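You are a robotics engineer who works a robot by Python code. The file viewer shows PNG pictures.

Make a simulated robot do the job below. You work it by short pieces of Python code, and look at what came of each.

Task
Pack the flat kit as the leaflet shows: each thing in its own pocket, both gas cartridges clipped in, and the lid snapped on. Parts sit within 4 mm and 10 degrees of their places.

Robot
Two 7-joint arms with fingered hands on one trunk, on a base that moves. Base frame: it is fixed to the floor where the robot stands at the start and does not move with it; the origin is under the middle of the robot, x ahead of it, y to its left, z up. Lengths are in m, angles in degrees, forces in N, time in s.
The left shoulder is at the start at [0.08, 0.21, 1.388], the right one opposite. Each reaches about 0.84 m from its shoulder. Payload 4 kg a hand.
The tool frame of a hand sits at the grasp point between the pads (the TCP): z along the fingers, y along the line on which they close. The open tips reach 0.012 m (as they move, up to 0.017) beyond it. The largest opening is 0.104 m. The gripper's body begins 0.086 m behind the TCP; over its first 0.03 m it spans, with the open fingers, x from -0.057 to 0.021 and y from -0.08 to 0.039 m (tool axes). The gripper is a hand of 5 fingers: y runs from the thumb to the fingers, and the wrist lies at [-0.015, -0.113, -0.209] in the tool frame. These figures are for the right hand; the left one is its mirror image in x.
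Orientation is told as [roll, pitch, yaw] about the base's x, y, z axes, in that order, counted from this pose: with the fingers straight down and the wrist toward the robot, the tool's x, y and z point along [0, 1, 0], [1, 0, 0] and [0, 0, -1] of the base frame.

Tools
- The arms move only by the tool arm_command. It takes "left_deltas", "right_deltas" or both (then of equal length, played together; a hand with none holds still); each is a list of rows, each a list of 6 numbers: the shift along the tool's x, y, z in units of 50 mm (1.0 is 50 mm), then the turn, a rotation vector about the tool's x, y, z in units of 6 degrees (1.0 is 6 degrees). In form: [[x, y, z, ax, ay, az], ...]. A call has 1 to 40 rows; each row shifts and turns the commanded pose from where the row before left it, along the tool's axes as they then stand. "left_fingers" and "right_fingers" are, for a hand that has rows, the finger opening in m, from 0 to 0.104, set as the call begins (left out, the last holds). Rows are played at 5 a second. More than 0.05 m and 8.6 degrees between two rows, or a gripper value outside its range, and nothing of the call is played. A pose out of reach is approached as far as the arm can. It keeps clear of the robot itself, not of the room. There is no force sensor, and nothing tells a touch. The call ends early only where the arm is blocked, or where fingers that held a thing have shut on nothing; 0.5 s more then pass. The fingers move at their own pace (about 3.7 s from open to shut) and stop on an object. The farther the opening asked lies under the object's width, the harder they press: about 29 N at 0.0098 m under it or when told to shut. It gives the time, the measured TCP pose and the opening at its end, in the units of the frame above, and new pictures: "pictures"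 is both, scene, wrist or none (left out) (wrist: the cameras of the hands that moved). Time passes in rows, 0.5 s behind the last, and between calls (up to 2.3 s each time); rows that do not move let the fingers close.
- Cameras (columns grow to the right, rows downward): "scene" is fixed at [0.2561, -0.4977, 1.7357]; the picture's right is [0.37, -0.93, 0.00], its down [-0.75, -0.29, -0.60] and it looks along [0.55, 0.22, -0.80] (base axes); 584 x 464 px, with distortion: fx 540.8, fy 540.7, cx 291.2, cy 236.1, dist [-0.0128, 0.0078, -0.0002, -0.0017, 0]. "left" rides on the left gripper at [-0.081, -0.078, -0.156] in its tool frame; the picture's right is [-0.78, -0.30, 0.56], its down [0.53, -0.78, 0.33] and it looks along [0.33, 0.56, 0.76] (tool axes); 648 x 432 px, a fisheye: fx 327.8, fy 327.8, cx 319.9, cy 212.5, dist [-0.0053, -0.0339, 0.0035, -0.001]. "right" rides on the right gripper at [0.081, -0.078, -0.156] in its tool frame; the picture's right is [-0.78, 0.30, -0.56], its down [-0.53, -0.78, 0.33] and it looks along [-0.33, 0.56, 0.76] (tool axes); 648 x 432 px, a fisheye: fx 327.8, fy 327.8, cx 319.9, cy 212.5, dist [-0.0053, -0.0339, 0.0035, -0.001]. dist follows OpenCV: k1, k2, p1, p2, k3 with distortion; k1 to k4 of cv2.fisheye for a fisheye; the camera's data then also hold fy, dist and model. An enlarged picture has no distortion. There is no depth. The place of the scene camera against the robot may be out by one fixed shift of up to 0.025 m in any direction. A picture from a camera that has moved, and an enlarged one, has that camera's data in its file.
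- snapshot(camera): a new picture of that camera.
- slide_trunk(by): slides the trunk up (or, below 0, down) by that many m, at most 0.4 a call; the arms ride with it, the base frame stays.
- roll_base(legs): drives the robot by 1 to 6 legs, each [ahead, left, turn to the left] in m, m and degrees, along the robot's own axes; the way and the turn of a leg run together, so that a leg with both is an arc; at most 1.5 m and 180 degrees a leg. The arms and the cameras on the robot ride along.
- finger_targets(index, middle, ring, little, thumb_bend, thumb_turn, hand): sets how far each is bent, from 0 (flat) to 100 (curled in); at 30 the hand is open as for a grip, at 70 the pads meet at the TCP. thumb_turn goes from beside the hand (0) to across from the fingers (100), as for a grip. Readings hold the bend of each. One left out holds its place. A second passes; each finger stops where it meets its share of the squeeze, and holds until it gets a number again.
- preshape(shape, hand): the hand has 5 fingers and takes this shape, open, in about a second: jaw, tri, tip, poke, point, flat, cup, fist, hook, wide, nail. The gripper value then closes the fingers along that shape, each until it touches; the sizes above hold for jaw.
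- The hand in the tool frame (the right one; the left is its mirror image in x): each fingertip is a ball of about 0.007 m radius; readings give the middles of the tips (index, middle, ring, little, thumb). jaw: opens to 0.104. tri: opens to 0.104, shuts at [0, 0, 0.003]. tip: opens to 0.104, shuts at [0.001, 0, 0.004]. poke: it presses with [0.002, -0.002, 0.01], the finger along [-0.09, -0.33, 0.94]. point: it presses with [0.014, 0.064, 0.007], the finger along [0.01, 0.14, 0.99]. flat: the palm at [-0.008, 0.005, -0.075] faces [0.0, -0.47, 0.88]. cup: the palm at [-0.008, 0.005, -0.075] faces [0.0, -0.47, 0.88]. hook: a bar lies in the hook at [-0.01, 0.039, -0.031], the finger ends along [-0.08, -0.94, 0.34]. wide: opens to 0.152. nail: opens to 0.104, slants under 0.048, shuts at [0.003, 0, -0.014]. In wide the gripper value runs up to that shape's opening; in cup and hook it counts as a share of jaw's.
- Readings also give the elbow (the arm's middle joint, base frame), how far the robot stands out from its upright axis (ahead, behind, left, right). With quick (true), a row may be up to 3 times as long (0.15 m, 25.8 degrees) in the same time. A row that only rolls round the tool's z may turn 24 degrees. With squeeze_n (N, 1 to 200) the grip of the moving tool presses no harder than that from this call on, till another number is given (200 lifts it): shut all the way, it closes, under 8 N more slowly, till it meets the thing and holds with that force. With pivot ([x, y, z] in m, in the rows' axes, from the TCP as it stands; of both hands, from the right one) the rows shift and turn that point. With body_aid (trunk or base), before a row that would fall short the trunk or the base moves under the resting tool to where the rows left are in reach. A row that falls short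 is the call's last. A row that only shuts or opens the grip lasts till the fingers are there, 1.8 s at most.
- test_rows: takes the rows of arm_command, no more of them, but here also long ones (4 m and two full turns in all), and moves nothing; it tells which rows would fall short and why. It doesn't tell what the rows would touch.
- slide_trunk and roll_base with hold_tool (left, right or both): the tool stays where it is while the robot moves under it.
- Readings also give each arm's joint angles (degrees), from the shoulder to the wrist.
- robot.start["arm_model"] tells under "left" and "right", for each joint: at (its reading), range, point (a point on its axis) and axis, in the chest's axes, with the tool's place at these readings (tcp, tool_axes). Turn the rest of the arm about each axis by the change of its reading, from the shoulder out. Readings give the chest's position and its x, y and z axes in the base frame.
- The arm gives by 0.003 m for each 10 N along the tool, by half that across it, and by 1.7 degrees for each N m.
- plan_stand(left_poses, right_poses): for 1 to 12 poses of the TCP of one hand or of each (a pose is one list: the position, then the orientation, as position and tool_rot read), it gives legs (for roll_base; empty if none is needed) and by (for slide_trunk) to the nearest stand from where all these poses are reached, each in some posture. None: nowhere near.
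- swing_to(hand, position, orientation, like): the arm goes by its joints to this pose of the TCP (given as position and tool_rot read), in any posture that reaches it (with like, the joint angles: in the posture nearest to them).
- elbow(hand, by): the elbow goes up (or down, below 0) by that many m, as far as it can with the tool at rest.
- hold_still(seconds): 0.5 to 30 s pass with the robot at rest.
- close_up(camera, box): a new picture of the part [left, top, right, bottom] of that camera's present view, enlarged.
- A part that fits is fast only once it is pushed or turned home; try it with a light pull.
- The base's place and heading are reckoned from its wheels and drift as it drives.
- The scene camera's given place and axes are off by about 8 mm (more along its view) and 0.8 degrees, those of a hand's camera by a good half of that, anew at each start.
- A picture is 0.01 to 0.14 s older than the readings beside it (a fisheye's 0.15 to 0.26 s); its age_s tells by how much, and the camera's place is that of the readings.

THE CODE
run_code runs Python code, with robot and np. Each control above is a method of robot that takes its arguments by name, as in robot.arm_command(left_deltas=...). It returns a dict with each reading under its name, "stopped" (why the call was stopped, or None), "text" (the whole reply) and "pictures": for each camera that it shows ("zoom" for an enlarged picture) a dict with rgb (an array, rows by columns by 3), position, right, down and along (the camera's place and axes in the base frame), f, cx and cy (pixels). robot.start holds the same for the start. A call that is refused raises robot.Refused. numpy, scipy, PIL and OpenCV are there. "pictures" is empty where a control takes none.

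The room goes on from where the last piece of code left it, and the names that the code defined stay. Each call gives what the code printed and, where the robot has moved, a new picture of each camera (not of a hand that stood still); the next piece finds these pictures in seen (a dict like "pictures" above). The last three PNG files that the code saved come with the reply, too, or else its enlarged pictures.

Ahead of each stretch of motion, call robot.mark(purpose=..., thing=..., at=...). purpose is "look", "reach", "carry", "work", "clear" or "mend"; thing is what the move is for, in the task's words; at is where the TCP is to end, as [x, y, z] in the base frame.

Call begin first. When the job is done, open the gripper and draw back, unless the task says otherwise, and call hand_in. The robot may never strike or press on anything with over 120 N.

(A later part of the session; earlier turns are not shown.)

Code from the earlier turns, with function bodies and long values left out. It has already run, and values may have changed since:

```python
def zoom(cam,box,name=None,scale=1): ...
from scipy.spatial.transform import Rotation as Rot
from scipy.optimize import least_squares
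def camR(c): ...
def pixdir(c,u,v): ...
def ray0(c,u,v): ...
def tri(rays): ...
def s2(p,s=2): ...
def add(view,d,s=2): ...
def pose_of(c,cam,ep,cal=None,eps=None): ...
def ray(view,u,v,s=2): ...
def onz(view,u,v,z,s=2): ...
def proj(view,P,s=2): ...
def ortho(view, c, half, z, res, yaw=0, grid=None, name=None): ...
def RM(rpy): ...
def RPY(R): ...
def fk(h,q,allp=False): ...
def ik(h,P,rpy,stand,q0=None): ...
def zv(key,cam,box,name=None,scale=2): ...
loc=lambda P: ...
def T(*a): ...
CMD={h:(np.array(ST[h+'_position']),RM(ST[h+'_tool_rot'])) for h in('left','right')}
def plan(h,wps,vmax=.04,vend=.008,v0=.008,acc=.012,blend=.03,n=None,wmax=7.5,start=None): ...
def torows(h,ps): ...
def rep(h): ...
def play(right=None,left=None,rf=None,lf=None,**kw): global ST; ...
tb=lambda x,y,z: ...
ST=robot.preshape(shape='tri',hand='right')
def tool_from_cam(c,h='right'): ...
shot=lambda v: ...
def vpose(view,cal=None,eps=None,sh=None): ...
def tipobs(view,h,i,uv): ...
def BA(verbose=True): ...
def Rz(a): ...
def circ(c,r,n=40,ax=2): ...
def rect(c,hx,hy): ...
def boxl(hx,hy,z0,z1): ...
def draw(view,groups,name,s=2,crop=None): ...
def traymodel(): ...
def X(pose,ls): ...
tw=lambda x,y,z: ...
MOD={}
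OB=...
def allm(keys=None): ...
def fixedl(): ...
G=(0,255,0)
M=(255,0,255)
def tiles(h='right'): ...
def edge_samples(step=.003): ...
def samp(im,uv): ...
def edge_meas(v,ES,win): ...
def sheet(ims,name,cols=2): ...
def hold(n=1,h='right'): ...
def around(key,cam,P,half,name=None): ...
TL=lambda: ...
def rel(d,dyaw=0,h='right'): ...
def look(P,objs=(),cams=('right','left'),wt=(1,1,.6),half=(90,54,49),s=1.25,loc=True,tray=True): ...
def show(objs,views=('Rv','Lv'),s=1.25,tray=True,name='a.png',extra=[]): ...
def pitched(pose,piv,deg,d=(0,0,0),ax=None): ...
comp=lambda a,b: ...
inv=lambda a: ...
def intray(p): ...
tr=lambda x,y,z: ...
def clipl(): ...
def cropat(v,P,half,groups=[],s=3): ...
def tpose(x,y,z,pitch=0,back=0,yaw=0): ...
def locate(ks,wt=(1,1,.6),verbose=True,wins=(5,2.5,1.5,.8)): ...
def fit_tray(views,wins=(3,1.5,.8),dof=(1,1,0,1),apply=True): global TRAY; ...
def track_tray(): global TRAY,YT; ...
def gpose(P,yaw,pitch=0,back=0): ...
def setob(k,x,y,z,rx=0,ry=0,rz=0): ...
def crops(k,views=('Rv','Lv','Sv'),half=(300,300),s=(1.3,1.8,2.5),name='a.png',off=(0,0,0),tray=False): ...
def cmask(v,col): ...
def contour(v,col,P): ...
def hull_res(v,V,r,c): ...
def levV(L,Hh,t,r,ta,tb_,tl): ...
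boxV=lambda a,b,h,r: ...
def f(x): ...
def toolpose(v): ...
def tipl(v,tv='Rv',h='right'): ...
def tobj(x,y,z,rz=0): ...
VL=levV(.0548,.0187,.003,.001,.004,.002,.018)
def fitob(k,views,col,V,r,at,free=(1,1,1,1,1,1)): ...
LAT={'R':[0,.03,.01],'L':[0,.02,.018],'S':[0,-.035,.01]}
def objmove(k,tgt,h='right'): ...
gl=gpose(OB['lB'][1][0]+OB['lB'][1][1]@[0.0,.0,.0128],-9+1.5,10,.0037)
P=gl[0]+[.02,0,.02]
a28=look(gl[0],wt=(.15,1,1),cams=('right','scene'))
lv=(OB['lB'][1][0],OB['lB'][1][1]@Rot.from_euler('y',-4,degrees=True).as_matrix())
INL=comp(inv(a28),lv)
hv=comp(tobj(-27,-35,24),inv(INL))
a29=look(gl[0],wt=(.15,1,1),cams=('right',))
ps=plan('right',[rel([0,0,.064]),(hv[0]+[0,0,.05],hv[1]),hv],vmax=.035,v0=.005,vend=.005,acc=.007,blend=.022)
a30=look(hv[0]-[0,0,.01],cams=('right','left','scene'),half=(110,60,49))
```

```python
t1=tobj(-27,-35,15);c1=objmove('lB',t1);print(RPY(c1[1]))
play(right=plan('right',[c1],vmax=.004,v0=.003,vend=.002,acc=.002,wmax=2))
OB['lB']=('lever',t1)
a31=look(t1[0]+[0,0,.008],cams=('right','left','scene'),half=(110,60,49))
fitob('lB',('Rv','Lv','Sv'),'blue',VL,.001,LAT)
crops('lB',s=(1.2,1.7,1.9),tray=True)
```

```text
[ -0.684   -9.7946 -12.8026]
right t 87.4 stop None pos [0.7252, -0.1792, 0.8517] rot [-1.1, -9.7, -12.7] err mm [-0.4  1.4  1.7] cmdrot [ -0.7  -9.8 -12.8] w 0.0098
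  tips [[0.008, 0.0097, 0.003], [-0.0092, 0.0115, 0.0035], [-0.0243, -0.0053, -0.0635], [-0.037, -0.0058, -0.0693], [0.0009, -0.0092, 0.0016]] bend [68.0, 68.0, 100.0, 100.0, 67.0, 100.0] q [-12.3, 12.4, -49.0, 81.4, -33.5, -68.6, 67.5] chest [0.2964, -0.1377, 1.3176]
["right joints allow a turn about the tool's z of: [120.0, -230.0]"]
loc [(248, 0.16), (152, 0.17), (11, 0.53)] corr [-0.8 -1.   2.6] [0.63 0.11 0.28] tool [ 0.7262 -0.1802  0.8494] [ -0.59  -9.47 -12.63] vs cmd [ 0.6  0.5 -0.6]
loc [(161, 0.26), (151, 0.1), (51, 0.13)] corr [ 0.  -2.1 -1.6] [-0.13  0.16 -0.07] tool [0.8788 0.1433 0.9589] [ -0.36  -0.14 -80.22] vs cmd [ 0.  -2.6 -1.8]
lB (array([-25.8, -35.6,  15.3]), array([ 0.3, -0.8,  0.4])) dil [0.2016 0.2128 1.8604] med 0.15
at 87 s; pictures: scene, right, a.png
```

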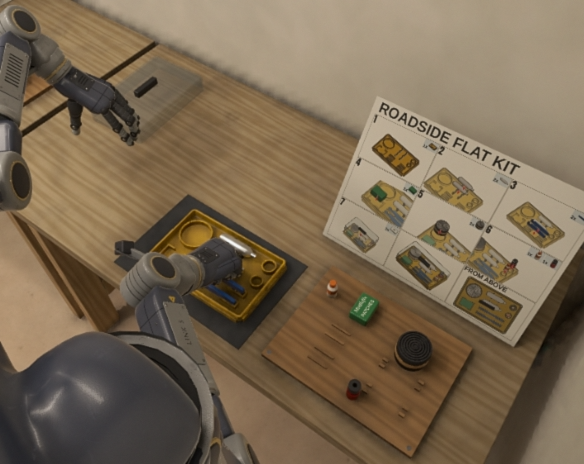

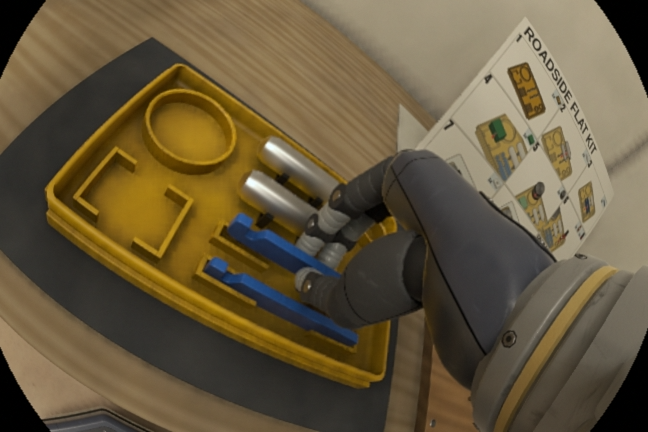

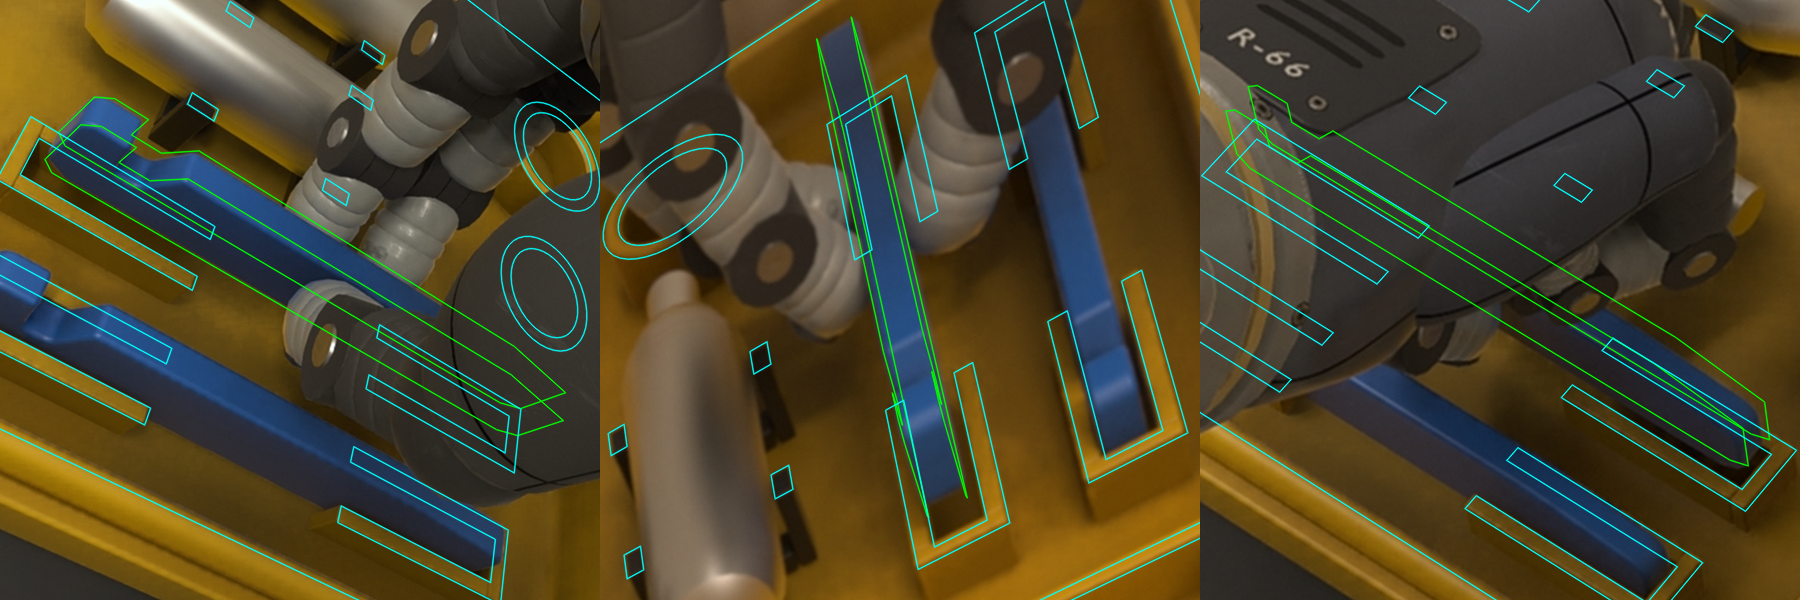

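```python
play(right=[rel(tr(-.0011,.0004,-z),-.3) for z in(0.0003,.001,.003,.0055,.0075,.0088)])
setob('lB',-27,-35,6.3)
a32=look(OB['lB'][1][0]+[0,0,.008],cams=('right','left','scene'),half=(110,60,49))
crops('lB',s=(1.2,1.7,1.9),tray=False)
```

```text
right t 89.1 stop None pos [0.7249, -0.1791, 0.8419] rot [-1.0, -10.0, -13.3] err mm [0.3 0.9 0.7] cmdrot [ -0.7  -9.8 -13.1] w 0.0098
  tips [[0.008, 0.0097, 0.003], [-0.0092, 0.0115, 0.0035], [-0.0243, -0.0053, -0.0635], [-0.037, -0.0058, -0.0693], [0.0007, -0.0076, 0.0011]] bend [68.0, 68.0, 100.0, 100.0, 67.0, 100.0] q [-12.8, 12.3, -49.1, 79.6, -34.6, -67.4, 69.8] chest [0.2964, -0.1377, 1.3176]
["right joints allow a turn about the tool's z of: [120.0, -230.0]"]
loc [(248, 0.15), (121, 0.22), (7, 0.37)] corr [-2.   0.8 -1.2] [ 0.18 -0.04  0.17] tool [ 0.7252 -0.1794  0.8384] [ -0.85  -9.99 -13.13] vs cmd [ 0.6  0.6 -2.8]
loc [(160, 0.28), (149, 0.1), (50, 0.13)] corr [-0.7 -2.2 -1.7] [-0.12  0.06 -0.05] tool [0.8785 0.1432 0.9589] [ -0.26  -0.15 -80.2 ] vs cmd [-0.3 -2.7 -1.8]
at 89 s; pictures: scene, right, a.png
```

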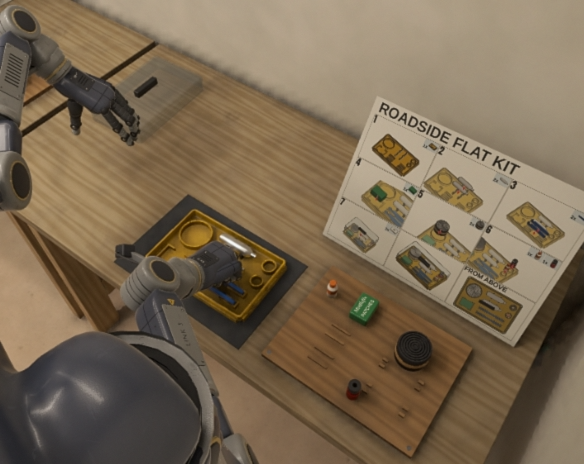

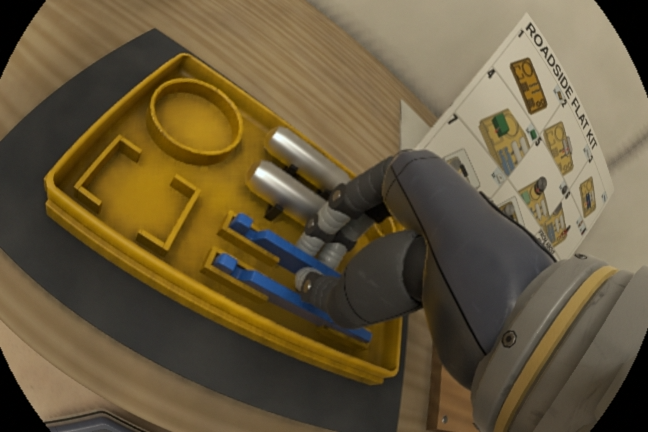

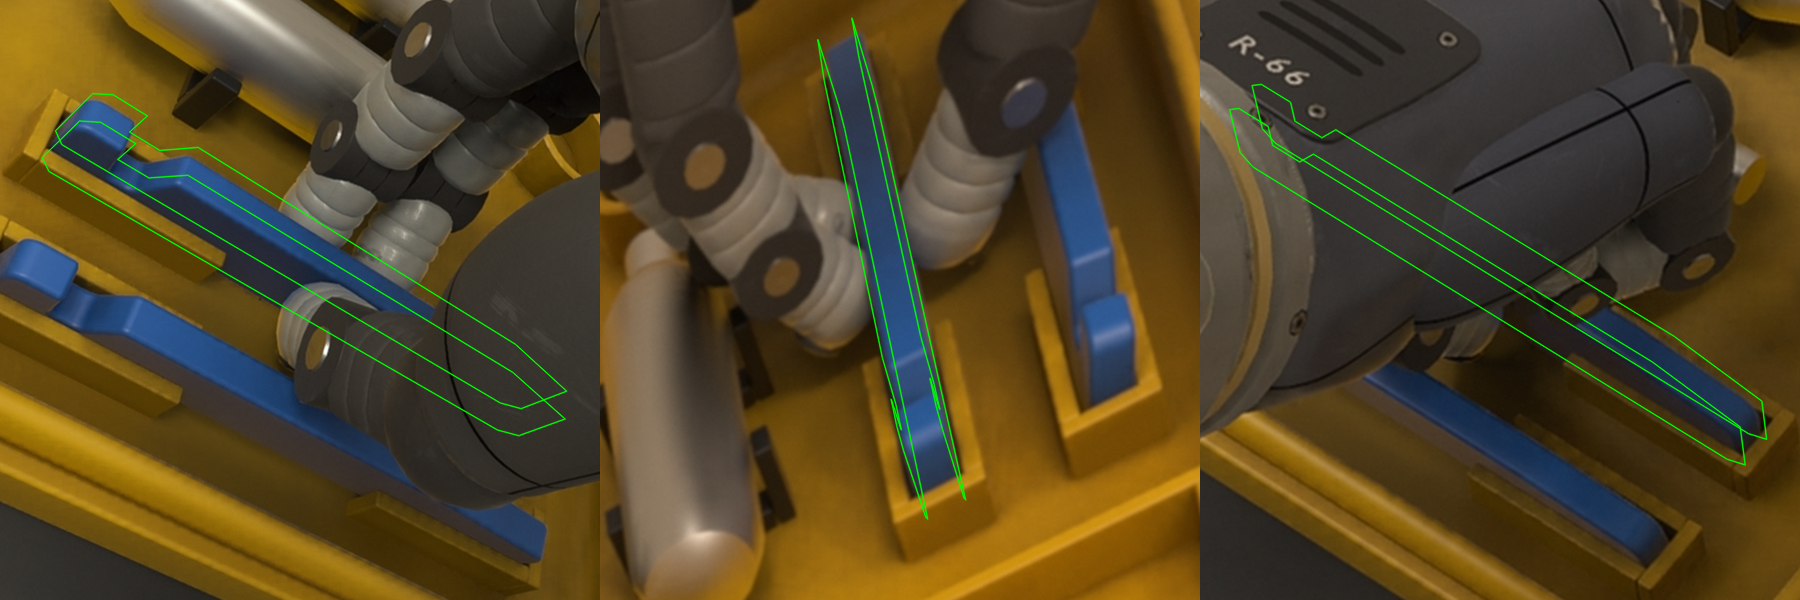

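```python
robot.mark(purpose='clear',thing='second tyre lever',at=list(CMD['right'][0]+[0,0,.03]))
play(right=[rel(tr(x,0,z)) for x,z in((.0005,.001),(.0012,.002),(.0015,.003),(.0015,.003))],rf=.012)
assert ST['right_fingertips'][0][1]-ST['right_fingertips'][4][1]>.023
play(right=[rel([0,0,z]) for z in(.003,.009,.018,.027)])
a33=look(OB['lB'][1][0]+tr(-.013,0,.008),cams=('right','left','scene'),half=(110,60,49))
setob('lB',-27,-35,5.3)
P=tw(-.04,-.035,.012);sheet([cropat(v,P,(300,300),[(allm(['lA','lB']),G)],s=s) for v,s in(('Rv',1.2),('Lv',1.7),('Sv',1.9))],'a.png',3)
```

```text
right t 90.0 stop None pos [0.7256, -0.1788, 0.8462] rot [-1.0, -10.0, -13.3] err mm [-0.5  1.5  2. ] cmdrot [ -0.7  -9.8 -13.1] w 0.0109
  tips [[0.008, 0.0104, 0.004], [-0.009, 0.0117, 0.0027], [-0.0243, -0.0053, -0.0635], [-0.037, -0.0058, -0.0693], [-0.0001, -0.01, 0.0023]] bend [67.0, 67.0, 100.0, 100.0, 66.0, 100.0] q [-12.6, 12.5, -48.9, 80.2, -34.2, -67.8, 69.1] chest [0.2963, -0.1378, 1.3176]
["right joints allow a turn about the tool's z of: [120.0, -230.0]"]
Traceback (most recent call last):
  File "code60", line 4, in <module>
    assert ST['right_fingertips'][0][1]-ST['right_fingertips'][4][1]>.023
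           ^^^^^^^^^^^^^^^^^^^^^^^^^^^^^^^^^^^^^^^^^^^^^^^^^^^^^^^^^^^^^^
AssertionError
at 90 s; pictures: scene, right
```

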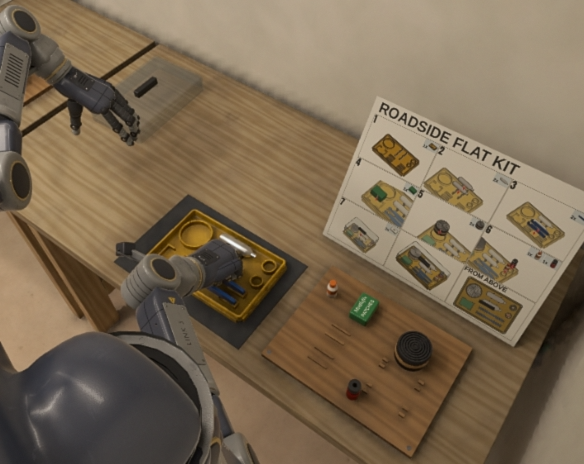

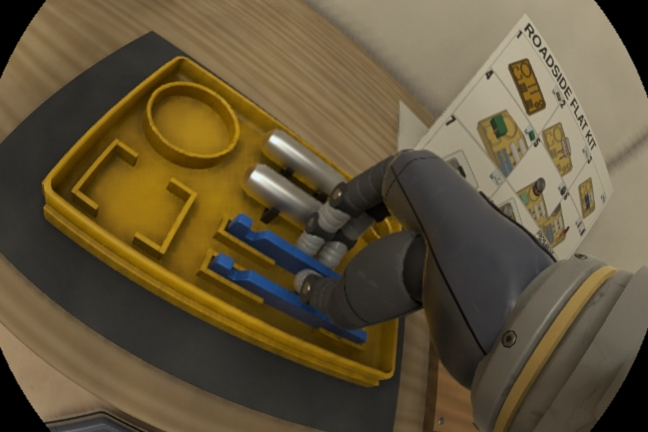

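```python
a33=look(OB['lB'][1][0]+tr(-.013,0,.008),cams=('right','left','scene'),half=(110,60,49))
setob('lB',-27,-35,5.3)
P=tw(-.04,-.035,.012);sheet([cropat(v,P,(300,300),[(allm(['lA','lB']),G)],s=s) for v,s in(('Rv',1.2),('Lv',1.7))],'a.png',2)
```

```text
loc [(247, 0.15), (132, 0.19), (8, 0.55)] corr [-2.5  0.1 -2.3] [ 0.07 -0.03  0.2 ] tool [ 0.7263 -0.1805  0.8413] [ -0.76 -10.   -13.16] vs cmd [ 0.3 -0.2 -3. ]
loc [(153, 0.28), (148, 0.1), (49, 0.17)] corr [-0.3 -2.1 -1.7] [-0.13  0.11 -0.06] tool [0.8787 0.1432 0.9589] [ -0.31  -0.14 -80.21] vs cmd [-0.1 -2.7 -1.8]
at 90 s; pictures: a.png
```

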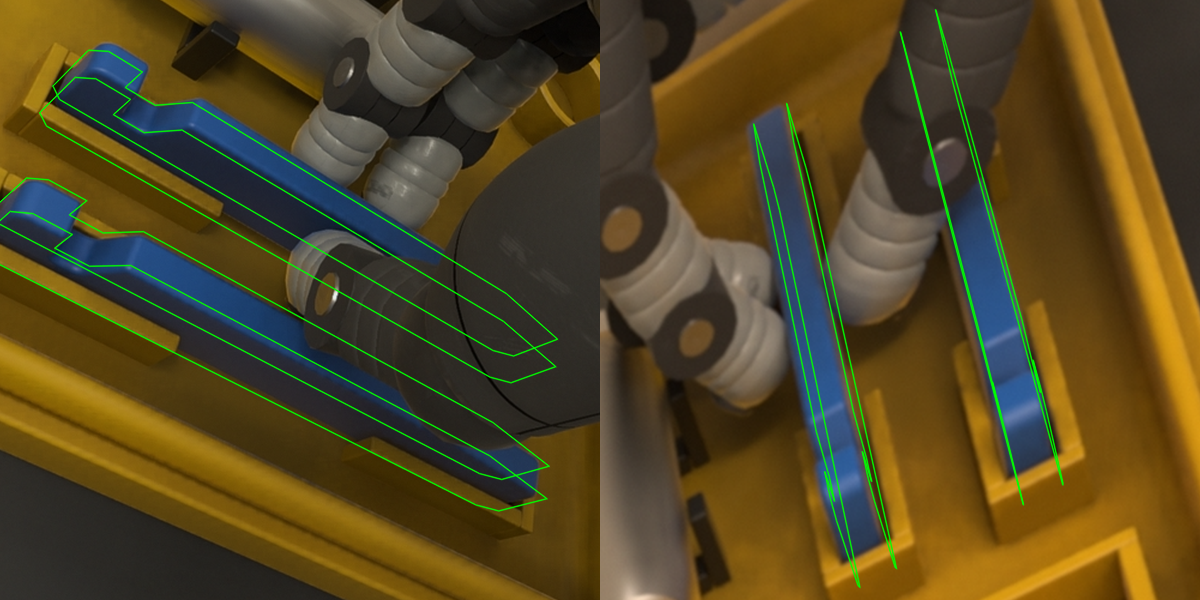

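```python
play(right=[rel([0,0,z]) for z in(0,.0005,.001,.002)],rf=.016)
assert ST['right_fingertips'][0][1]-ST['right_fingertips'][4][1]>.023
play(right=[rel([0,0,z]) for z in(.003,.009,.018,.027)])
a33=look(OB['lB'][1][0]+tr(-.013,0,.008),cams=('right','left','scene'),half=(110,60,49))
P=tw(-.04,-.035,.012);sheet([cropat(v,P,(300,300),[(allm(['lA','lB']),G)],s=s) for v,s in(('Rv',1.2),('Lv',1.7),('Sv',1.9))],'a.png',3)
```

```text
right t 91.5 stop None pos [0.7272, -0.1804, 0.848] rot [-1.0, -10.0, -13.3] err mm [ 1.1 -0.1  1.8] cmdrot [ -0.7  -9.8 -13.1] w 0.0149
  tips [[0.008, 0.0139, 0.0032], [-0.0085, 0.0154, 0.0043], [-0.0245, -0.0059, -0.0573], [-0.0358, -0.0075, -0.0631], [-0.0001, -0.016, 0.003]] bend [65.0, 64.0, 96.0, 97.0, 65.0, 100.0] q [-12.6, 12.6, -48.9, 80.4, -34.1, -68.0, 68.8] chest [0.2966, -0.1378, 1.3176]
["right joints allow a turn about the tool's z of: [120.0, -230.0]"]
right t 92.7 stop None pos [0.7254, -0.1793, 0.8752] rot [-1.0, -10.0, -13.3] err mm [-0.7  1.   2. ] cmdrot [ -0.7  -9.8 -13.1] w 0.0168
  tips [[0.0078, 0.0145, 0.0033], [-0.0085, 0.0154, 0.0043], [-0.0257, -0.0069, -0.0565], [-0.0376, -0.0081, -0.0622], [0.0002, -0.0157, 0.0027]] bend [64.0, 64.0, 95.0, 96.0, 63.0, 100.0] q [-12.7, 13.0, -48.3, 85.2, -32.6, -71.9, 65.4] chest [0.2963, -0.1377, 1.3176]
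["right joints allow a turn about the tool's z of: [120.0, -230.0]"]
loc [(268, 0.18), (208, 0.11), (15, 0.44)] corr [-4.2  0.3 -3.5] [0.14 0.01 0.12] tool [ 0.7264 -0.1807  0.8682] [ -0.81 -10.   -13.15] vs cmd [ 0.4 -0.4 -5.1]
loc [(166, 0.28), (150, 0.1), (55, 0.16)] corr [ 0.4 -2.1 -1.7] [-0.14  0.21 -0.08] tool [0.879  0.1432 0.9587] [ -0.42  -0.14 -80.23] vs cmd [ 0.2 -2.7 -2. ]
at 93 s; pictures: scene, right, a.png
```

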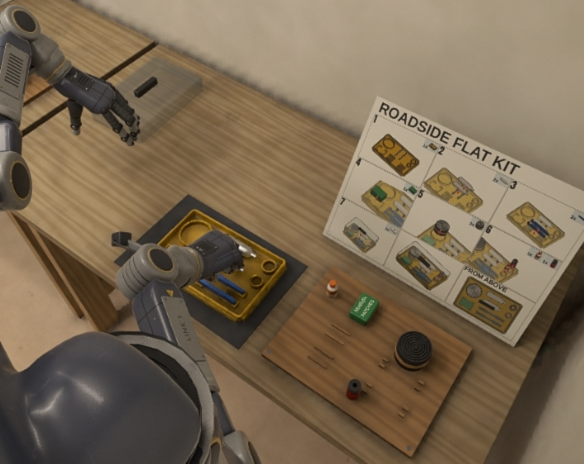

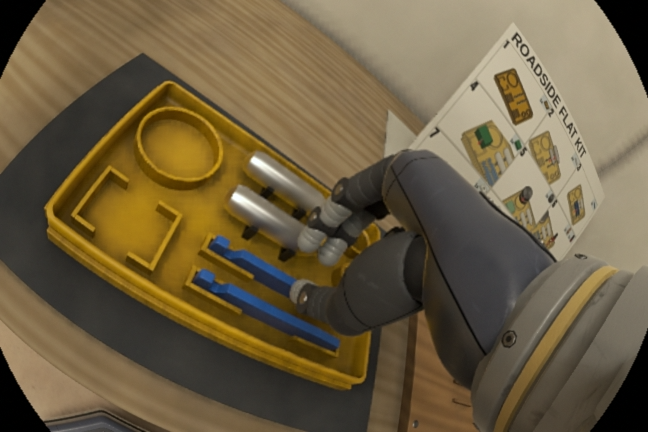

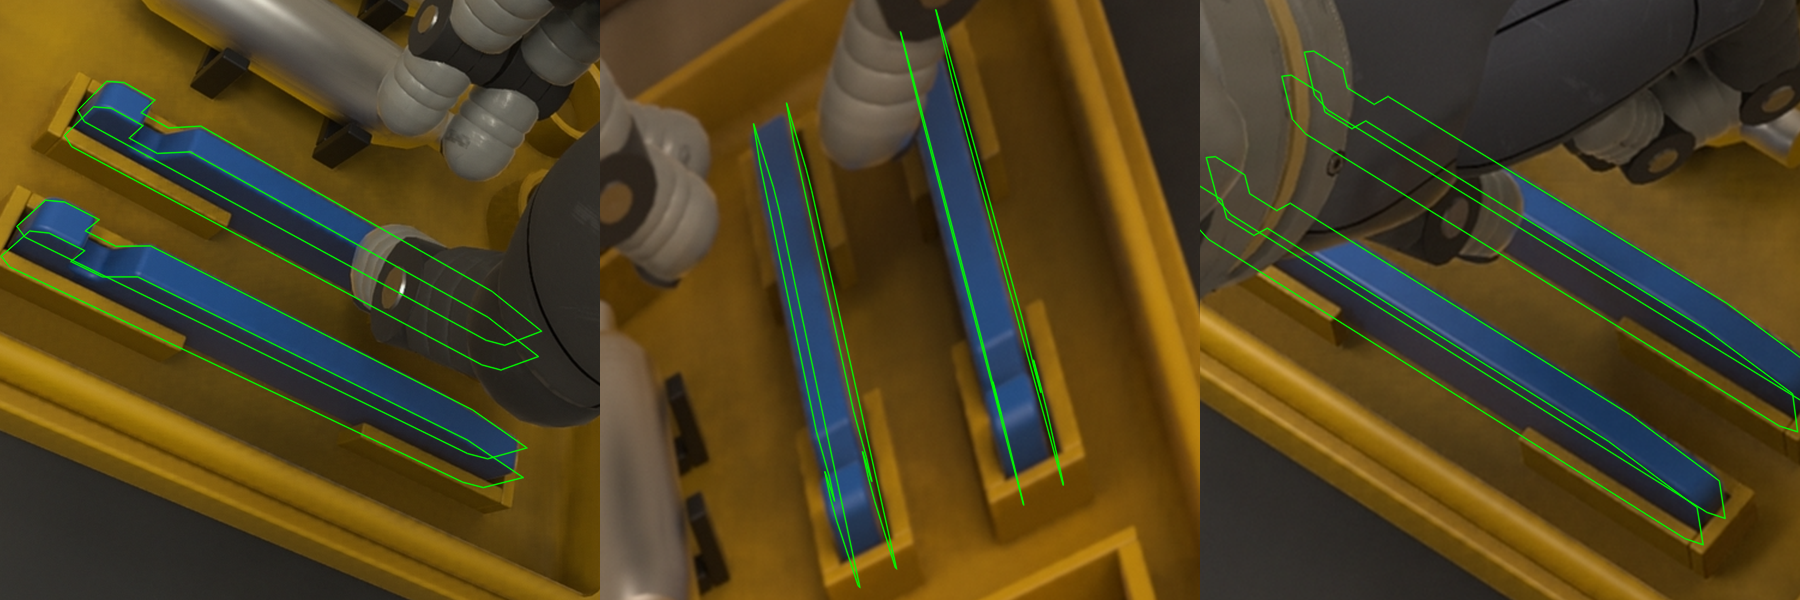

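```python
CMD['right']=(a33[0]+[0,0,.002],a33[1])
MOD['box']=boxl(.0173,.0253,0,.0235)
gb=gpose(OB['box'][1][0]+[0,0,.0150],78.7+1,-6,.0037)
robot.mark(purpose='reach',thing='patch box',at=list(gb[0]))
ps=plan('right',[rel([0,0,.045]),(gb[0]+[0,0,.07],gb[1]),(gb[0]+[0,0,.036],gb[1])],vmax=.035,v0=.008,vend=.005,acc=.008,blend=.025)
t=robot.test_rows(right_deltas=torows('right',ps+[gb]))['text'];print(len(ps),t)
if 'every row' in t:
    play(right=ps,rf=.045)
    track_tray()
    a34=look(gb[0],wt=(.15,1,1),cams=('right','scene'))
    show(['box','cem'],('Rv','Sv'),s=1,tray=False,extra=[(tipl('Rv'),M)])
```

```text
18 every row is in reach
right fingertips at the last pose, as now bent (base frame): [[0.758, -0.437, 0.847], [0.775, -0.44, 0.847], [0.788, -0.458, 0.909], [0.799, -0.46, 0.915], [0.76, -0.468, 0.851]]
right t 96.7 stop None pos [0.7635, -0.4524, 0.8888] rot [0.3, 6.1, 79.4] err mm [-1.7  1.3  6. ] cmdrot [ 0.   6.  79.7] w 0.0431
  tips [[0.0071, 0.0283, 0.0052], [-0.0089, 0.0304, 0.0042], [-0.0257, -0.0069, -0.0565], [-0.0376, -0.0081, -0.0622], [-0.0005, -0.03, 0.0029]] bend [53.0, 52.0, 95.0, 96.0, 54.0, 100.0] q [25.4, 43.9, -37.0, 52.9, 55.5, -90.6, -90.0] chest [0.2991, -0.138, 1.317]
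["right joints allow a turn about the tool's z of: [240.0, -60.0]"]
tray n 202 med 0.18 shift (array([0.1, 0.4, 0. ]), array([ 0. ,  0. , -0.1]))
moved (array([-0.,  0.,  0.]), array([ 0.,  0., -0.]))
loc [(193, 0.37), (179, 0.09), (134, 0.17)] corr [ 0.9 -4.4  1. ] [0.12 0.06 0.03] tool [ 0.764  -0.4535  0.8857] [ 0.39  6.07 79.45] vs cmd [-1.2  0.2  3. ]
at 97 s; pictures: scene, right, a.png
```

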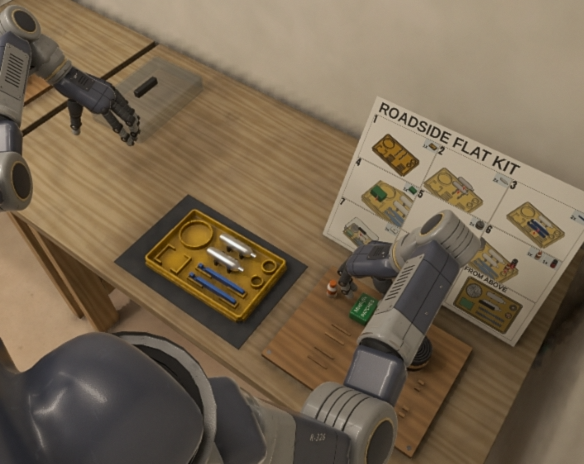

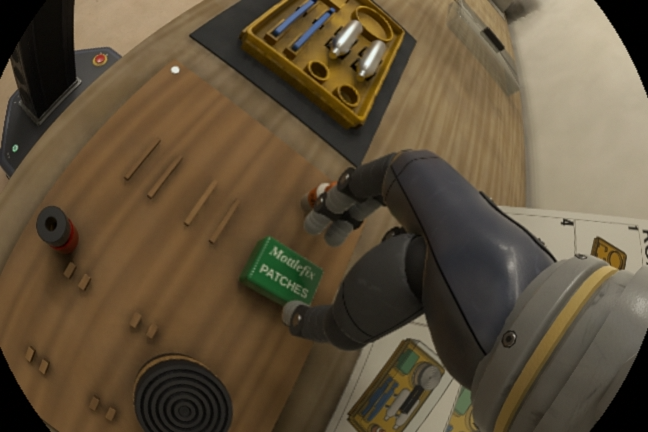

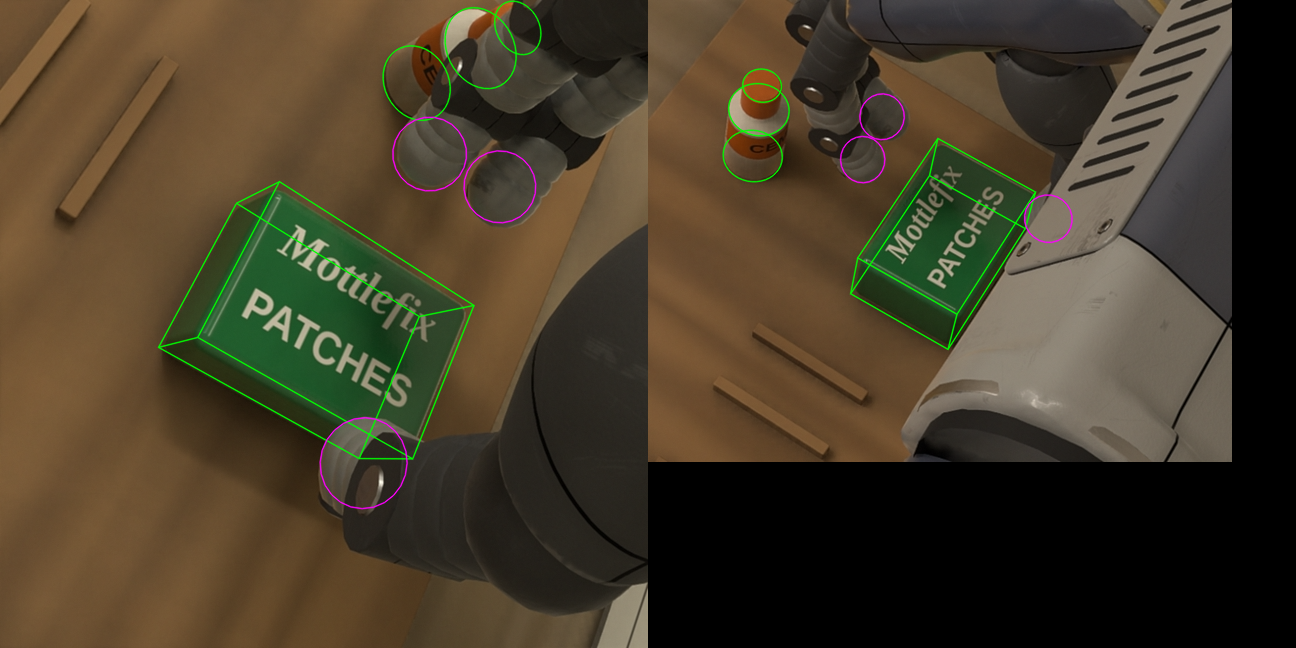

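```python
def est(a):
    p=a[0].copy();p[2]=.5*(p[2]+ST['right_position'][2]-.0042);return (p,a[1])
MOD['box']=boxl(.0173,.0253,0,.0228);OB['box']=('box',(OB['box'][1][0]+[.0004,0,0],OB['box'][1][1]))
CMD['right']=est(a34)
gb=gpose(OB['box'][1][0]+[0,-.0003,.0142],78.7+1,-6,.0037)
play(right=plan('right',[(gb[0]+[0,0,.022],gb[1]),gb],vmax=.009,v0=.004,vend=.003,acc=.003,blend=.005))
a35=locate(tiles(),wt=(.15,1,1))
play(right=hold(1),rf=.02,squeeze_n=6)
a36=look(gb[0],wt=(.15,1,1),cams=('right','scene'))
show(['box','cem'],('Rv','Sv'),s=1,tray=False)
```

```text
right t 98.1 stop None pos [0.765, -0.453, 0.8491] rot [-0.2, 6.4, 79.9] err mm [-0.6  1.   3.1] cmdrot [ 0.   6.  79.7] w 0.0431
  tips [[0.0071, 0.0283, 0.0052], [-0.0089, 0.0304, 0.0042], [-0.0257, -0.0069, -0.0565], [-0.0376, -0.0081, -0.0622], [-0.0005, -0.03, 0.0029]] bend [53.0, 52.0, 95.0, 96.0, 54.0, 100.0] q [23.6, 43.1, -36.9, 46.1, 55.2, -85.0, -95.1] chest [0.2991, -0.138, 1.317]
["right joints allow a turn about the tool's z of: [230.0, -40.0]"]
loc [(149, 0.38), (106, 0.1), (106, 0.13)] corr [ 1.1 -4.4  1.6] [0.   0.05 0.13] tool [ 0.766  -0.4539  0.8461] [-0.27  6.39 79.85] vs cmd [0.3 0.  0.1]
right t 99.4 stop None pos [0.7651, -0.453, 0.8493] rot [-0.3, 6.4, 79.9] err mm [-0.5  1.   3.3] cmdrot [ 0.   6.  79.7] w 0.032
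  tips [[0.0082, 0.0231, 0.0042], [-0.009, 0.0223, 0.0042], [-0.0244, -0.0069, -0.0592], [-0.0349, -0.0079, -0.0667], [0.0002, -0.0249, 0.0033]] bend [58.0, 58.0, 98.0, 99.0, 57.0, 100.0] q [23.7, 43.1, -36.9, 46.1, 55.2, -85.0, -95.1] chest [0.2991, -0.138, 1.3169]
["right joints allow a turn about the tool's z of: [230.0, -40.0]"]
loc [(147, 0.41), (106, 0.09), (104, 0.11)] corr [ 1.1 -4.4  0.3] [-0.02  0.07  0.13] tool [ 0.766  -0.4541  0.845 ] [-0.3   6.41 79.84] vs cmd [ 0.4 -0.1 -1. ]
at 99 s; pictures: scene, right, a.png
```

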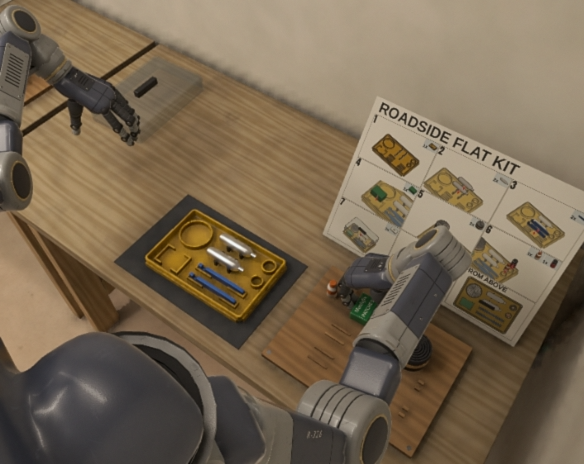

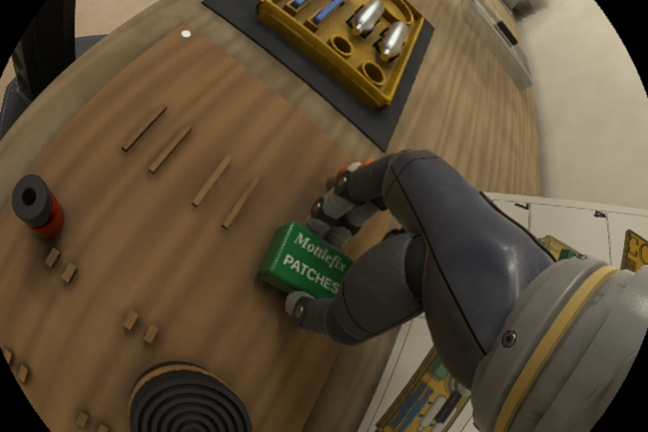

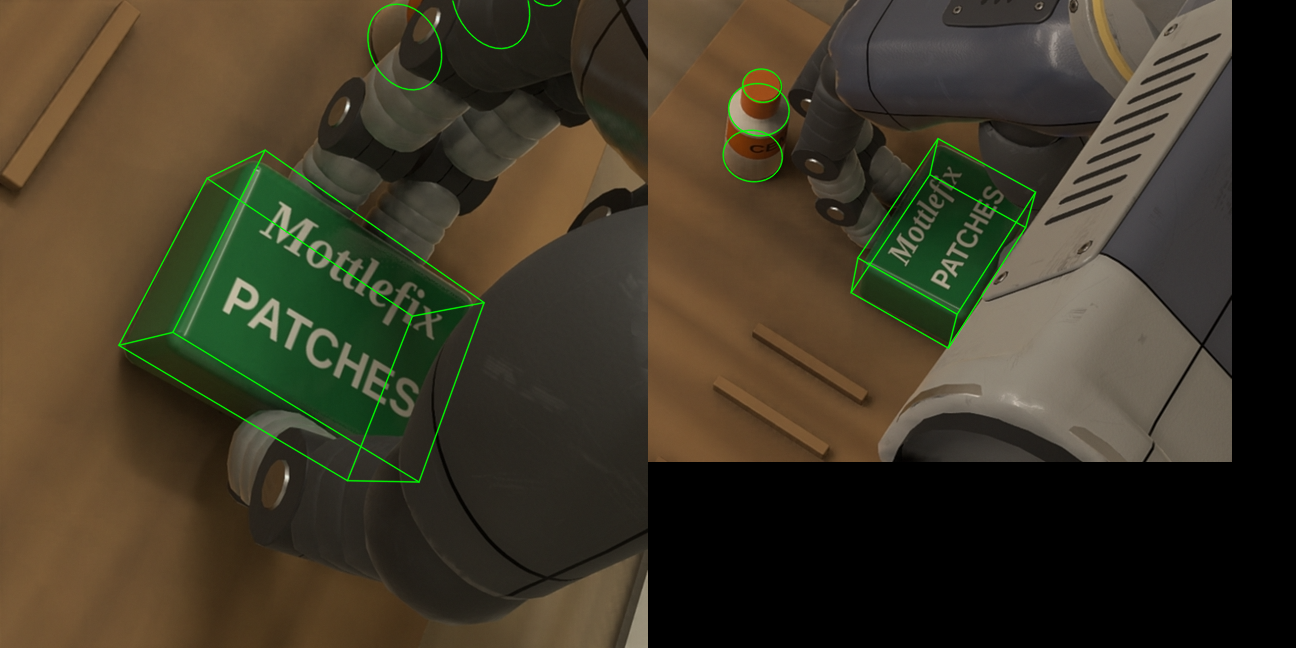

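```python
CMD['right']=a36
INB=comp(inv(a36),(OB['box'][1][0]+[0,-.0006,0],Rz(78.2)))
hv=comp(tobj(-42,74,24),inv(INB));print(hv[0],RPY(hv[1]))
robot.mark(purpose='carry',thing='patch box',at=list(hv[0]-[0,0,.017]))
ps=plan('right',[rel([0,0,.078]),(hv[0]+[0,0,.045],hv[1]),hv],vmax=.035,v0=.005,vend=.005,acc=.008,blend=.022)
t=robot.test_rows(right_deltas=torows('right',ps+[(hv[0]-[0,0,.02],hv[1])]))['text'];print(len(ps),t[:300])
assert 'every row' in t
play(right=ps)
a37=look(hv[0]-[0,0,.01],cams=('right','left','scene'),half=(100,56,49))
OB['box']=('box',comp(a37,INB));print(intray(OB['box'][1]))
VB=boxV(.0172,.0252,.0232,.0026);BAT={'R':[0,.018,.02],'L':[0,.025,.01],'S':[0,-.025,.01]}
fitob('box',('Rv','Lv'),'green',VB,.0026,BAT)
crops('box',s=(1.3,1.5,2.3),tray=True)
```

```text
[ 0.7348 -0.0709  0.8601] [ -0.304    6.4111 -10.3704]
19 every row is in reach
right fingertips at the last pose, as now bent (base frame): [[0.758, -0.066, 0.839], [0.755, -0.083, 0.839], [0.729, -0.093, 0.905], [0.727, -0.104, 0.912], [0.709, -0.065, 0.846]]
right t 103.7 stop None pos [0.735, -0.0703, 0.8648] rot [-0.3, 6.5, -10.5] err mm [0.2 0.6 4.7] cmdrot [ -0.3   6.4 -10.4] w 0.0317
  tips [[0.0082, 0.022, 0.004], [-0.008, 0.0233, 0.0037], [-0.0247, -0.0045, -0.066], [-0.0369, -0.005, -0.0714], [0.0013, -0.0255, 0.0033]] bend [58.0, 58.0, 100.0, 100.0, 57.0, 100.0] q [-33.5, 35.6, -41.8, 62.8, -5.7, -78.8, 68.7] chest [0.2972, -0.1364, 1.3177]
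["right joints allow a turn about the tool's z of: [60.0, -130.0]"]
loc [(128, 0.17), (195, 0.09), (5, 0.58)] corr [-1.7 -0.3 -2.2] [-0.24 -0.13  0.08] tool [ 0.7345 -0.0704  0.86  ] [ -0.46   6.18 -10.51] vs cmd [-0.3  0.5 -0.1]
loc [(105, 0.41), (159, 0.11), (46, 0.15)] corr [-2.  -3.4 -1.6] [-0.08  0.08 -0.05] tool [0.8785 0.1432 0.9587] [ -0.28  -0.15 -80.22] vs cmd [-0.2 -2.7 -1.9]
(array([-42.4,  74.4,  23.9]), array([-0.1, -0.2, -0.1]))
box (array([-43.8,  80.8,  29.9]), array([4.8, 0.1, 2.1])) dil [ 2.6269 -0.0081] med 0.25
at 104 s; pictures: scene, right, a.png
```

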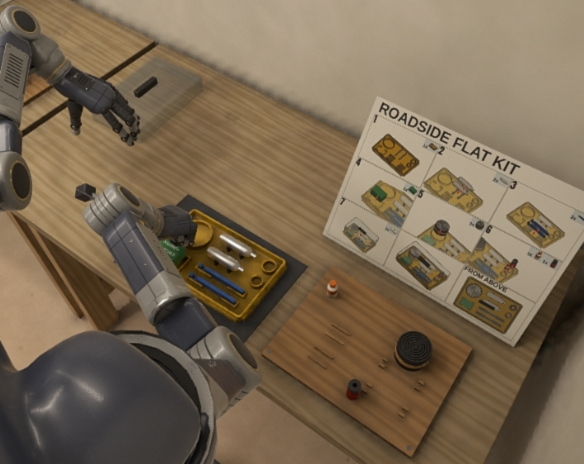

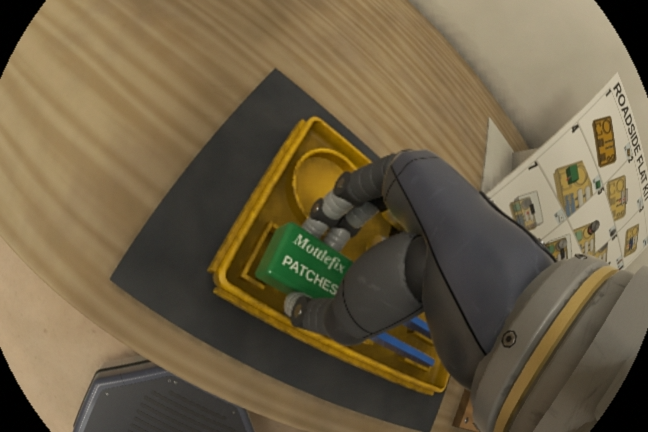

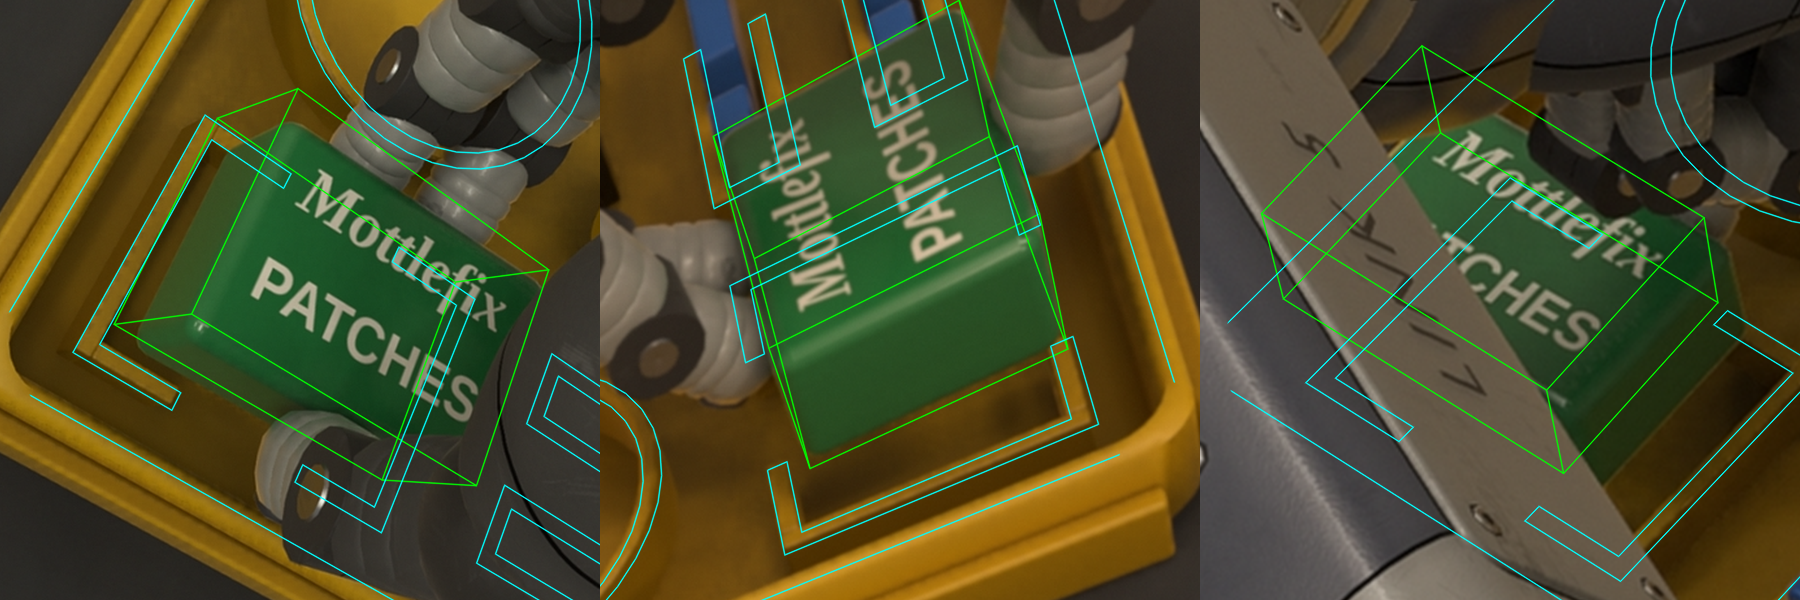

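```python
def fitob(k,views,col,V,r,at,free=(1,1,1,1,1,1),gate=2.0):
    p0=OB[k][1];cs=[(v,contour(v,col,p0[0]+p0[1]@np.array(at[v[0]]))[::3]) for v in views];free=np.array(free)
    cs=[(v,c[np.abs(hull_res(v,X(p0,[V])[0],r,c))<gate]) for v,c in cs]
    mk=lambda x:(p0[0]+p0[1]@(x[:3]*free[:3])/1000,p0[1]@Rot.from_rotvec(np.radians(x[3:6]*free[3:])).as_matrix())
    def f(x): return np.r_[np.concatenate([hull_res(v,X(mk(x),[V])[0],r,c)+.2 for v,c in cs]),x*.2]
    x=np.zeros(6)
    for fs in(.7,.3): s=least_squares(f,x,loss='cauchy',f_scale=fs);x=s.x
    OB[k]=(OB[k][0],mk(x));print(k,intray(OB[k][1]),[len(c) for v,c in cs],'med',np.median(np.abs(s.fun)).round(2))
OB['box']=('box',comp(a37,INB))
fitob('box',('Rv','Lv','Sv'),'green',VB,.0026,BAT)
crops('box',s=(1.3,1.4,2.1),tray=True,off=(0,0,.006))
```

```text
box (array([-43.8,  75.2,  25.2]), array([1.4, 1.4, 0.9])) [332, 407, 138] med 0.22
at 104 s; pictures: a.png
```

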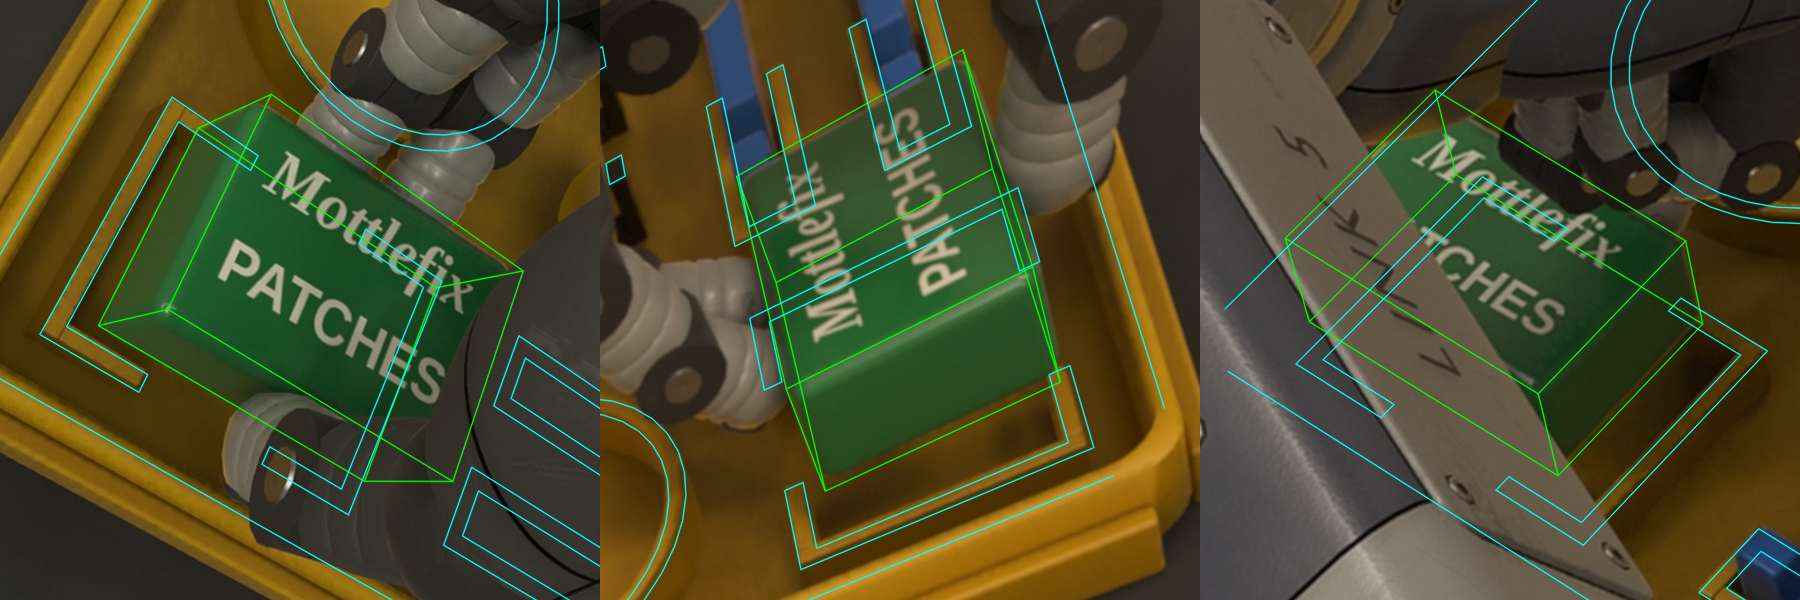

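```python
play(right=[rel(tr(.0018*min(1,z/.004),-.0007*min(1,z/.004),-z),-.8*min(1,z/.004)) for z in(.002,.0045,.007,.0095,.012,.0145,.0162,.017)])
setob('box',-41.8,74.2,7.8)
a38=look(OB['box'][1][0]+[0,0,.01],cams=('right','left','scene'),half=(100,56,49))
crops('box',s=(1.3,1.4,2.1),tray=False,off=(0,0,.006))
```

```text
right t 105.8 stop None pos [0.7369, -0.0714, 0.85] rot [-0.3, 6.3, -11.1] err mm [0.4 0.6 6.9] cmdrot [ -0.3   6.4 -11.2] w 0.0322
  tips [[0.0082, 0.022, 0.004], [-0.0088, 0.0225, 0.0036], [-0.0247, -0.0045, -0.066], [-0.0369, -0.005, -0.0714], [0.0013, -0.0255, 0.0033]] bend [58.0, 59.0, 100.0, 100.0, 57.0, 100.0] q [-34.0, 35.4, -41.7, 59.7, -6.2, -76.2, 70.0] chest [0.2967, -0.1367, 1.3177]
["right joints allow a turn about the tool's z of: [50.0, -120.0]"]
loc [(121, 0.13), (191, 0.08)] corr [-2.5 -0.9 -2.5] [-0.04 -0.25  0.05] tool [ 0.7373 -0.0723  0.8449] [ -0.33   5.99 -10.99] vs cmd [ 0.8 -0.3  1.8]
loc [(108, 0.37), (141, 0.11), (51, 0.18)] corr [-2.5 -3.  -1.5] [-0.08 -0.01 -0.04] tool [0.8781 0.1433 0.9591] [ -0.18  -0.16 -80.21] vs cmd [-0.6 -2.7 -1.6]
at 106 s; pictures: scene, right, a.png
```

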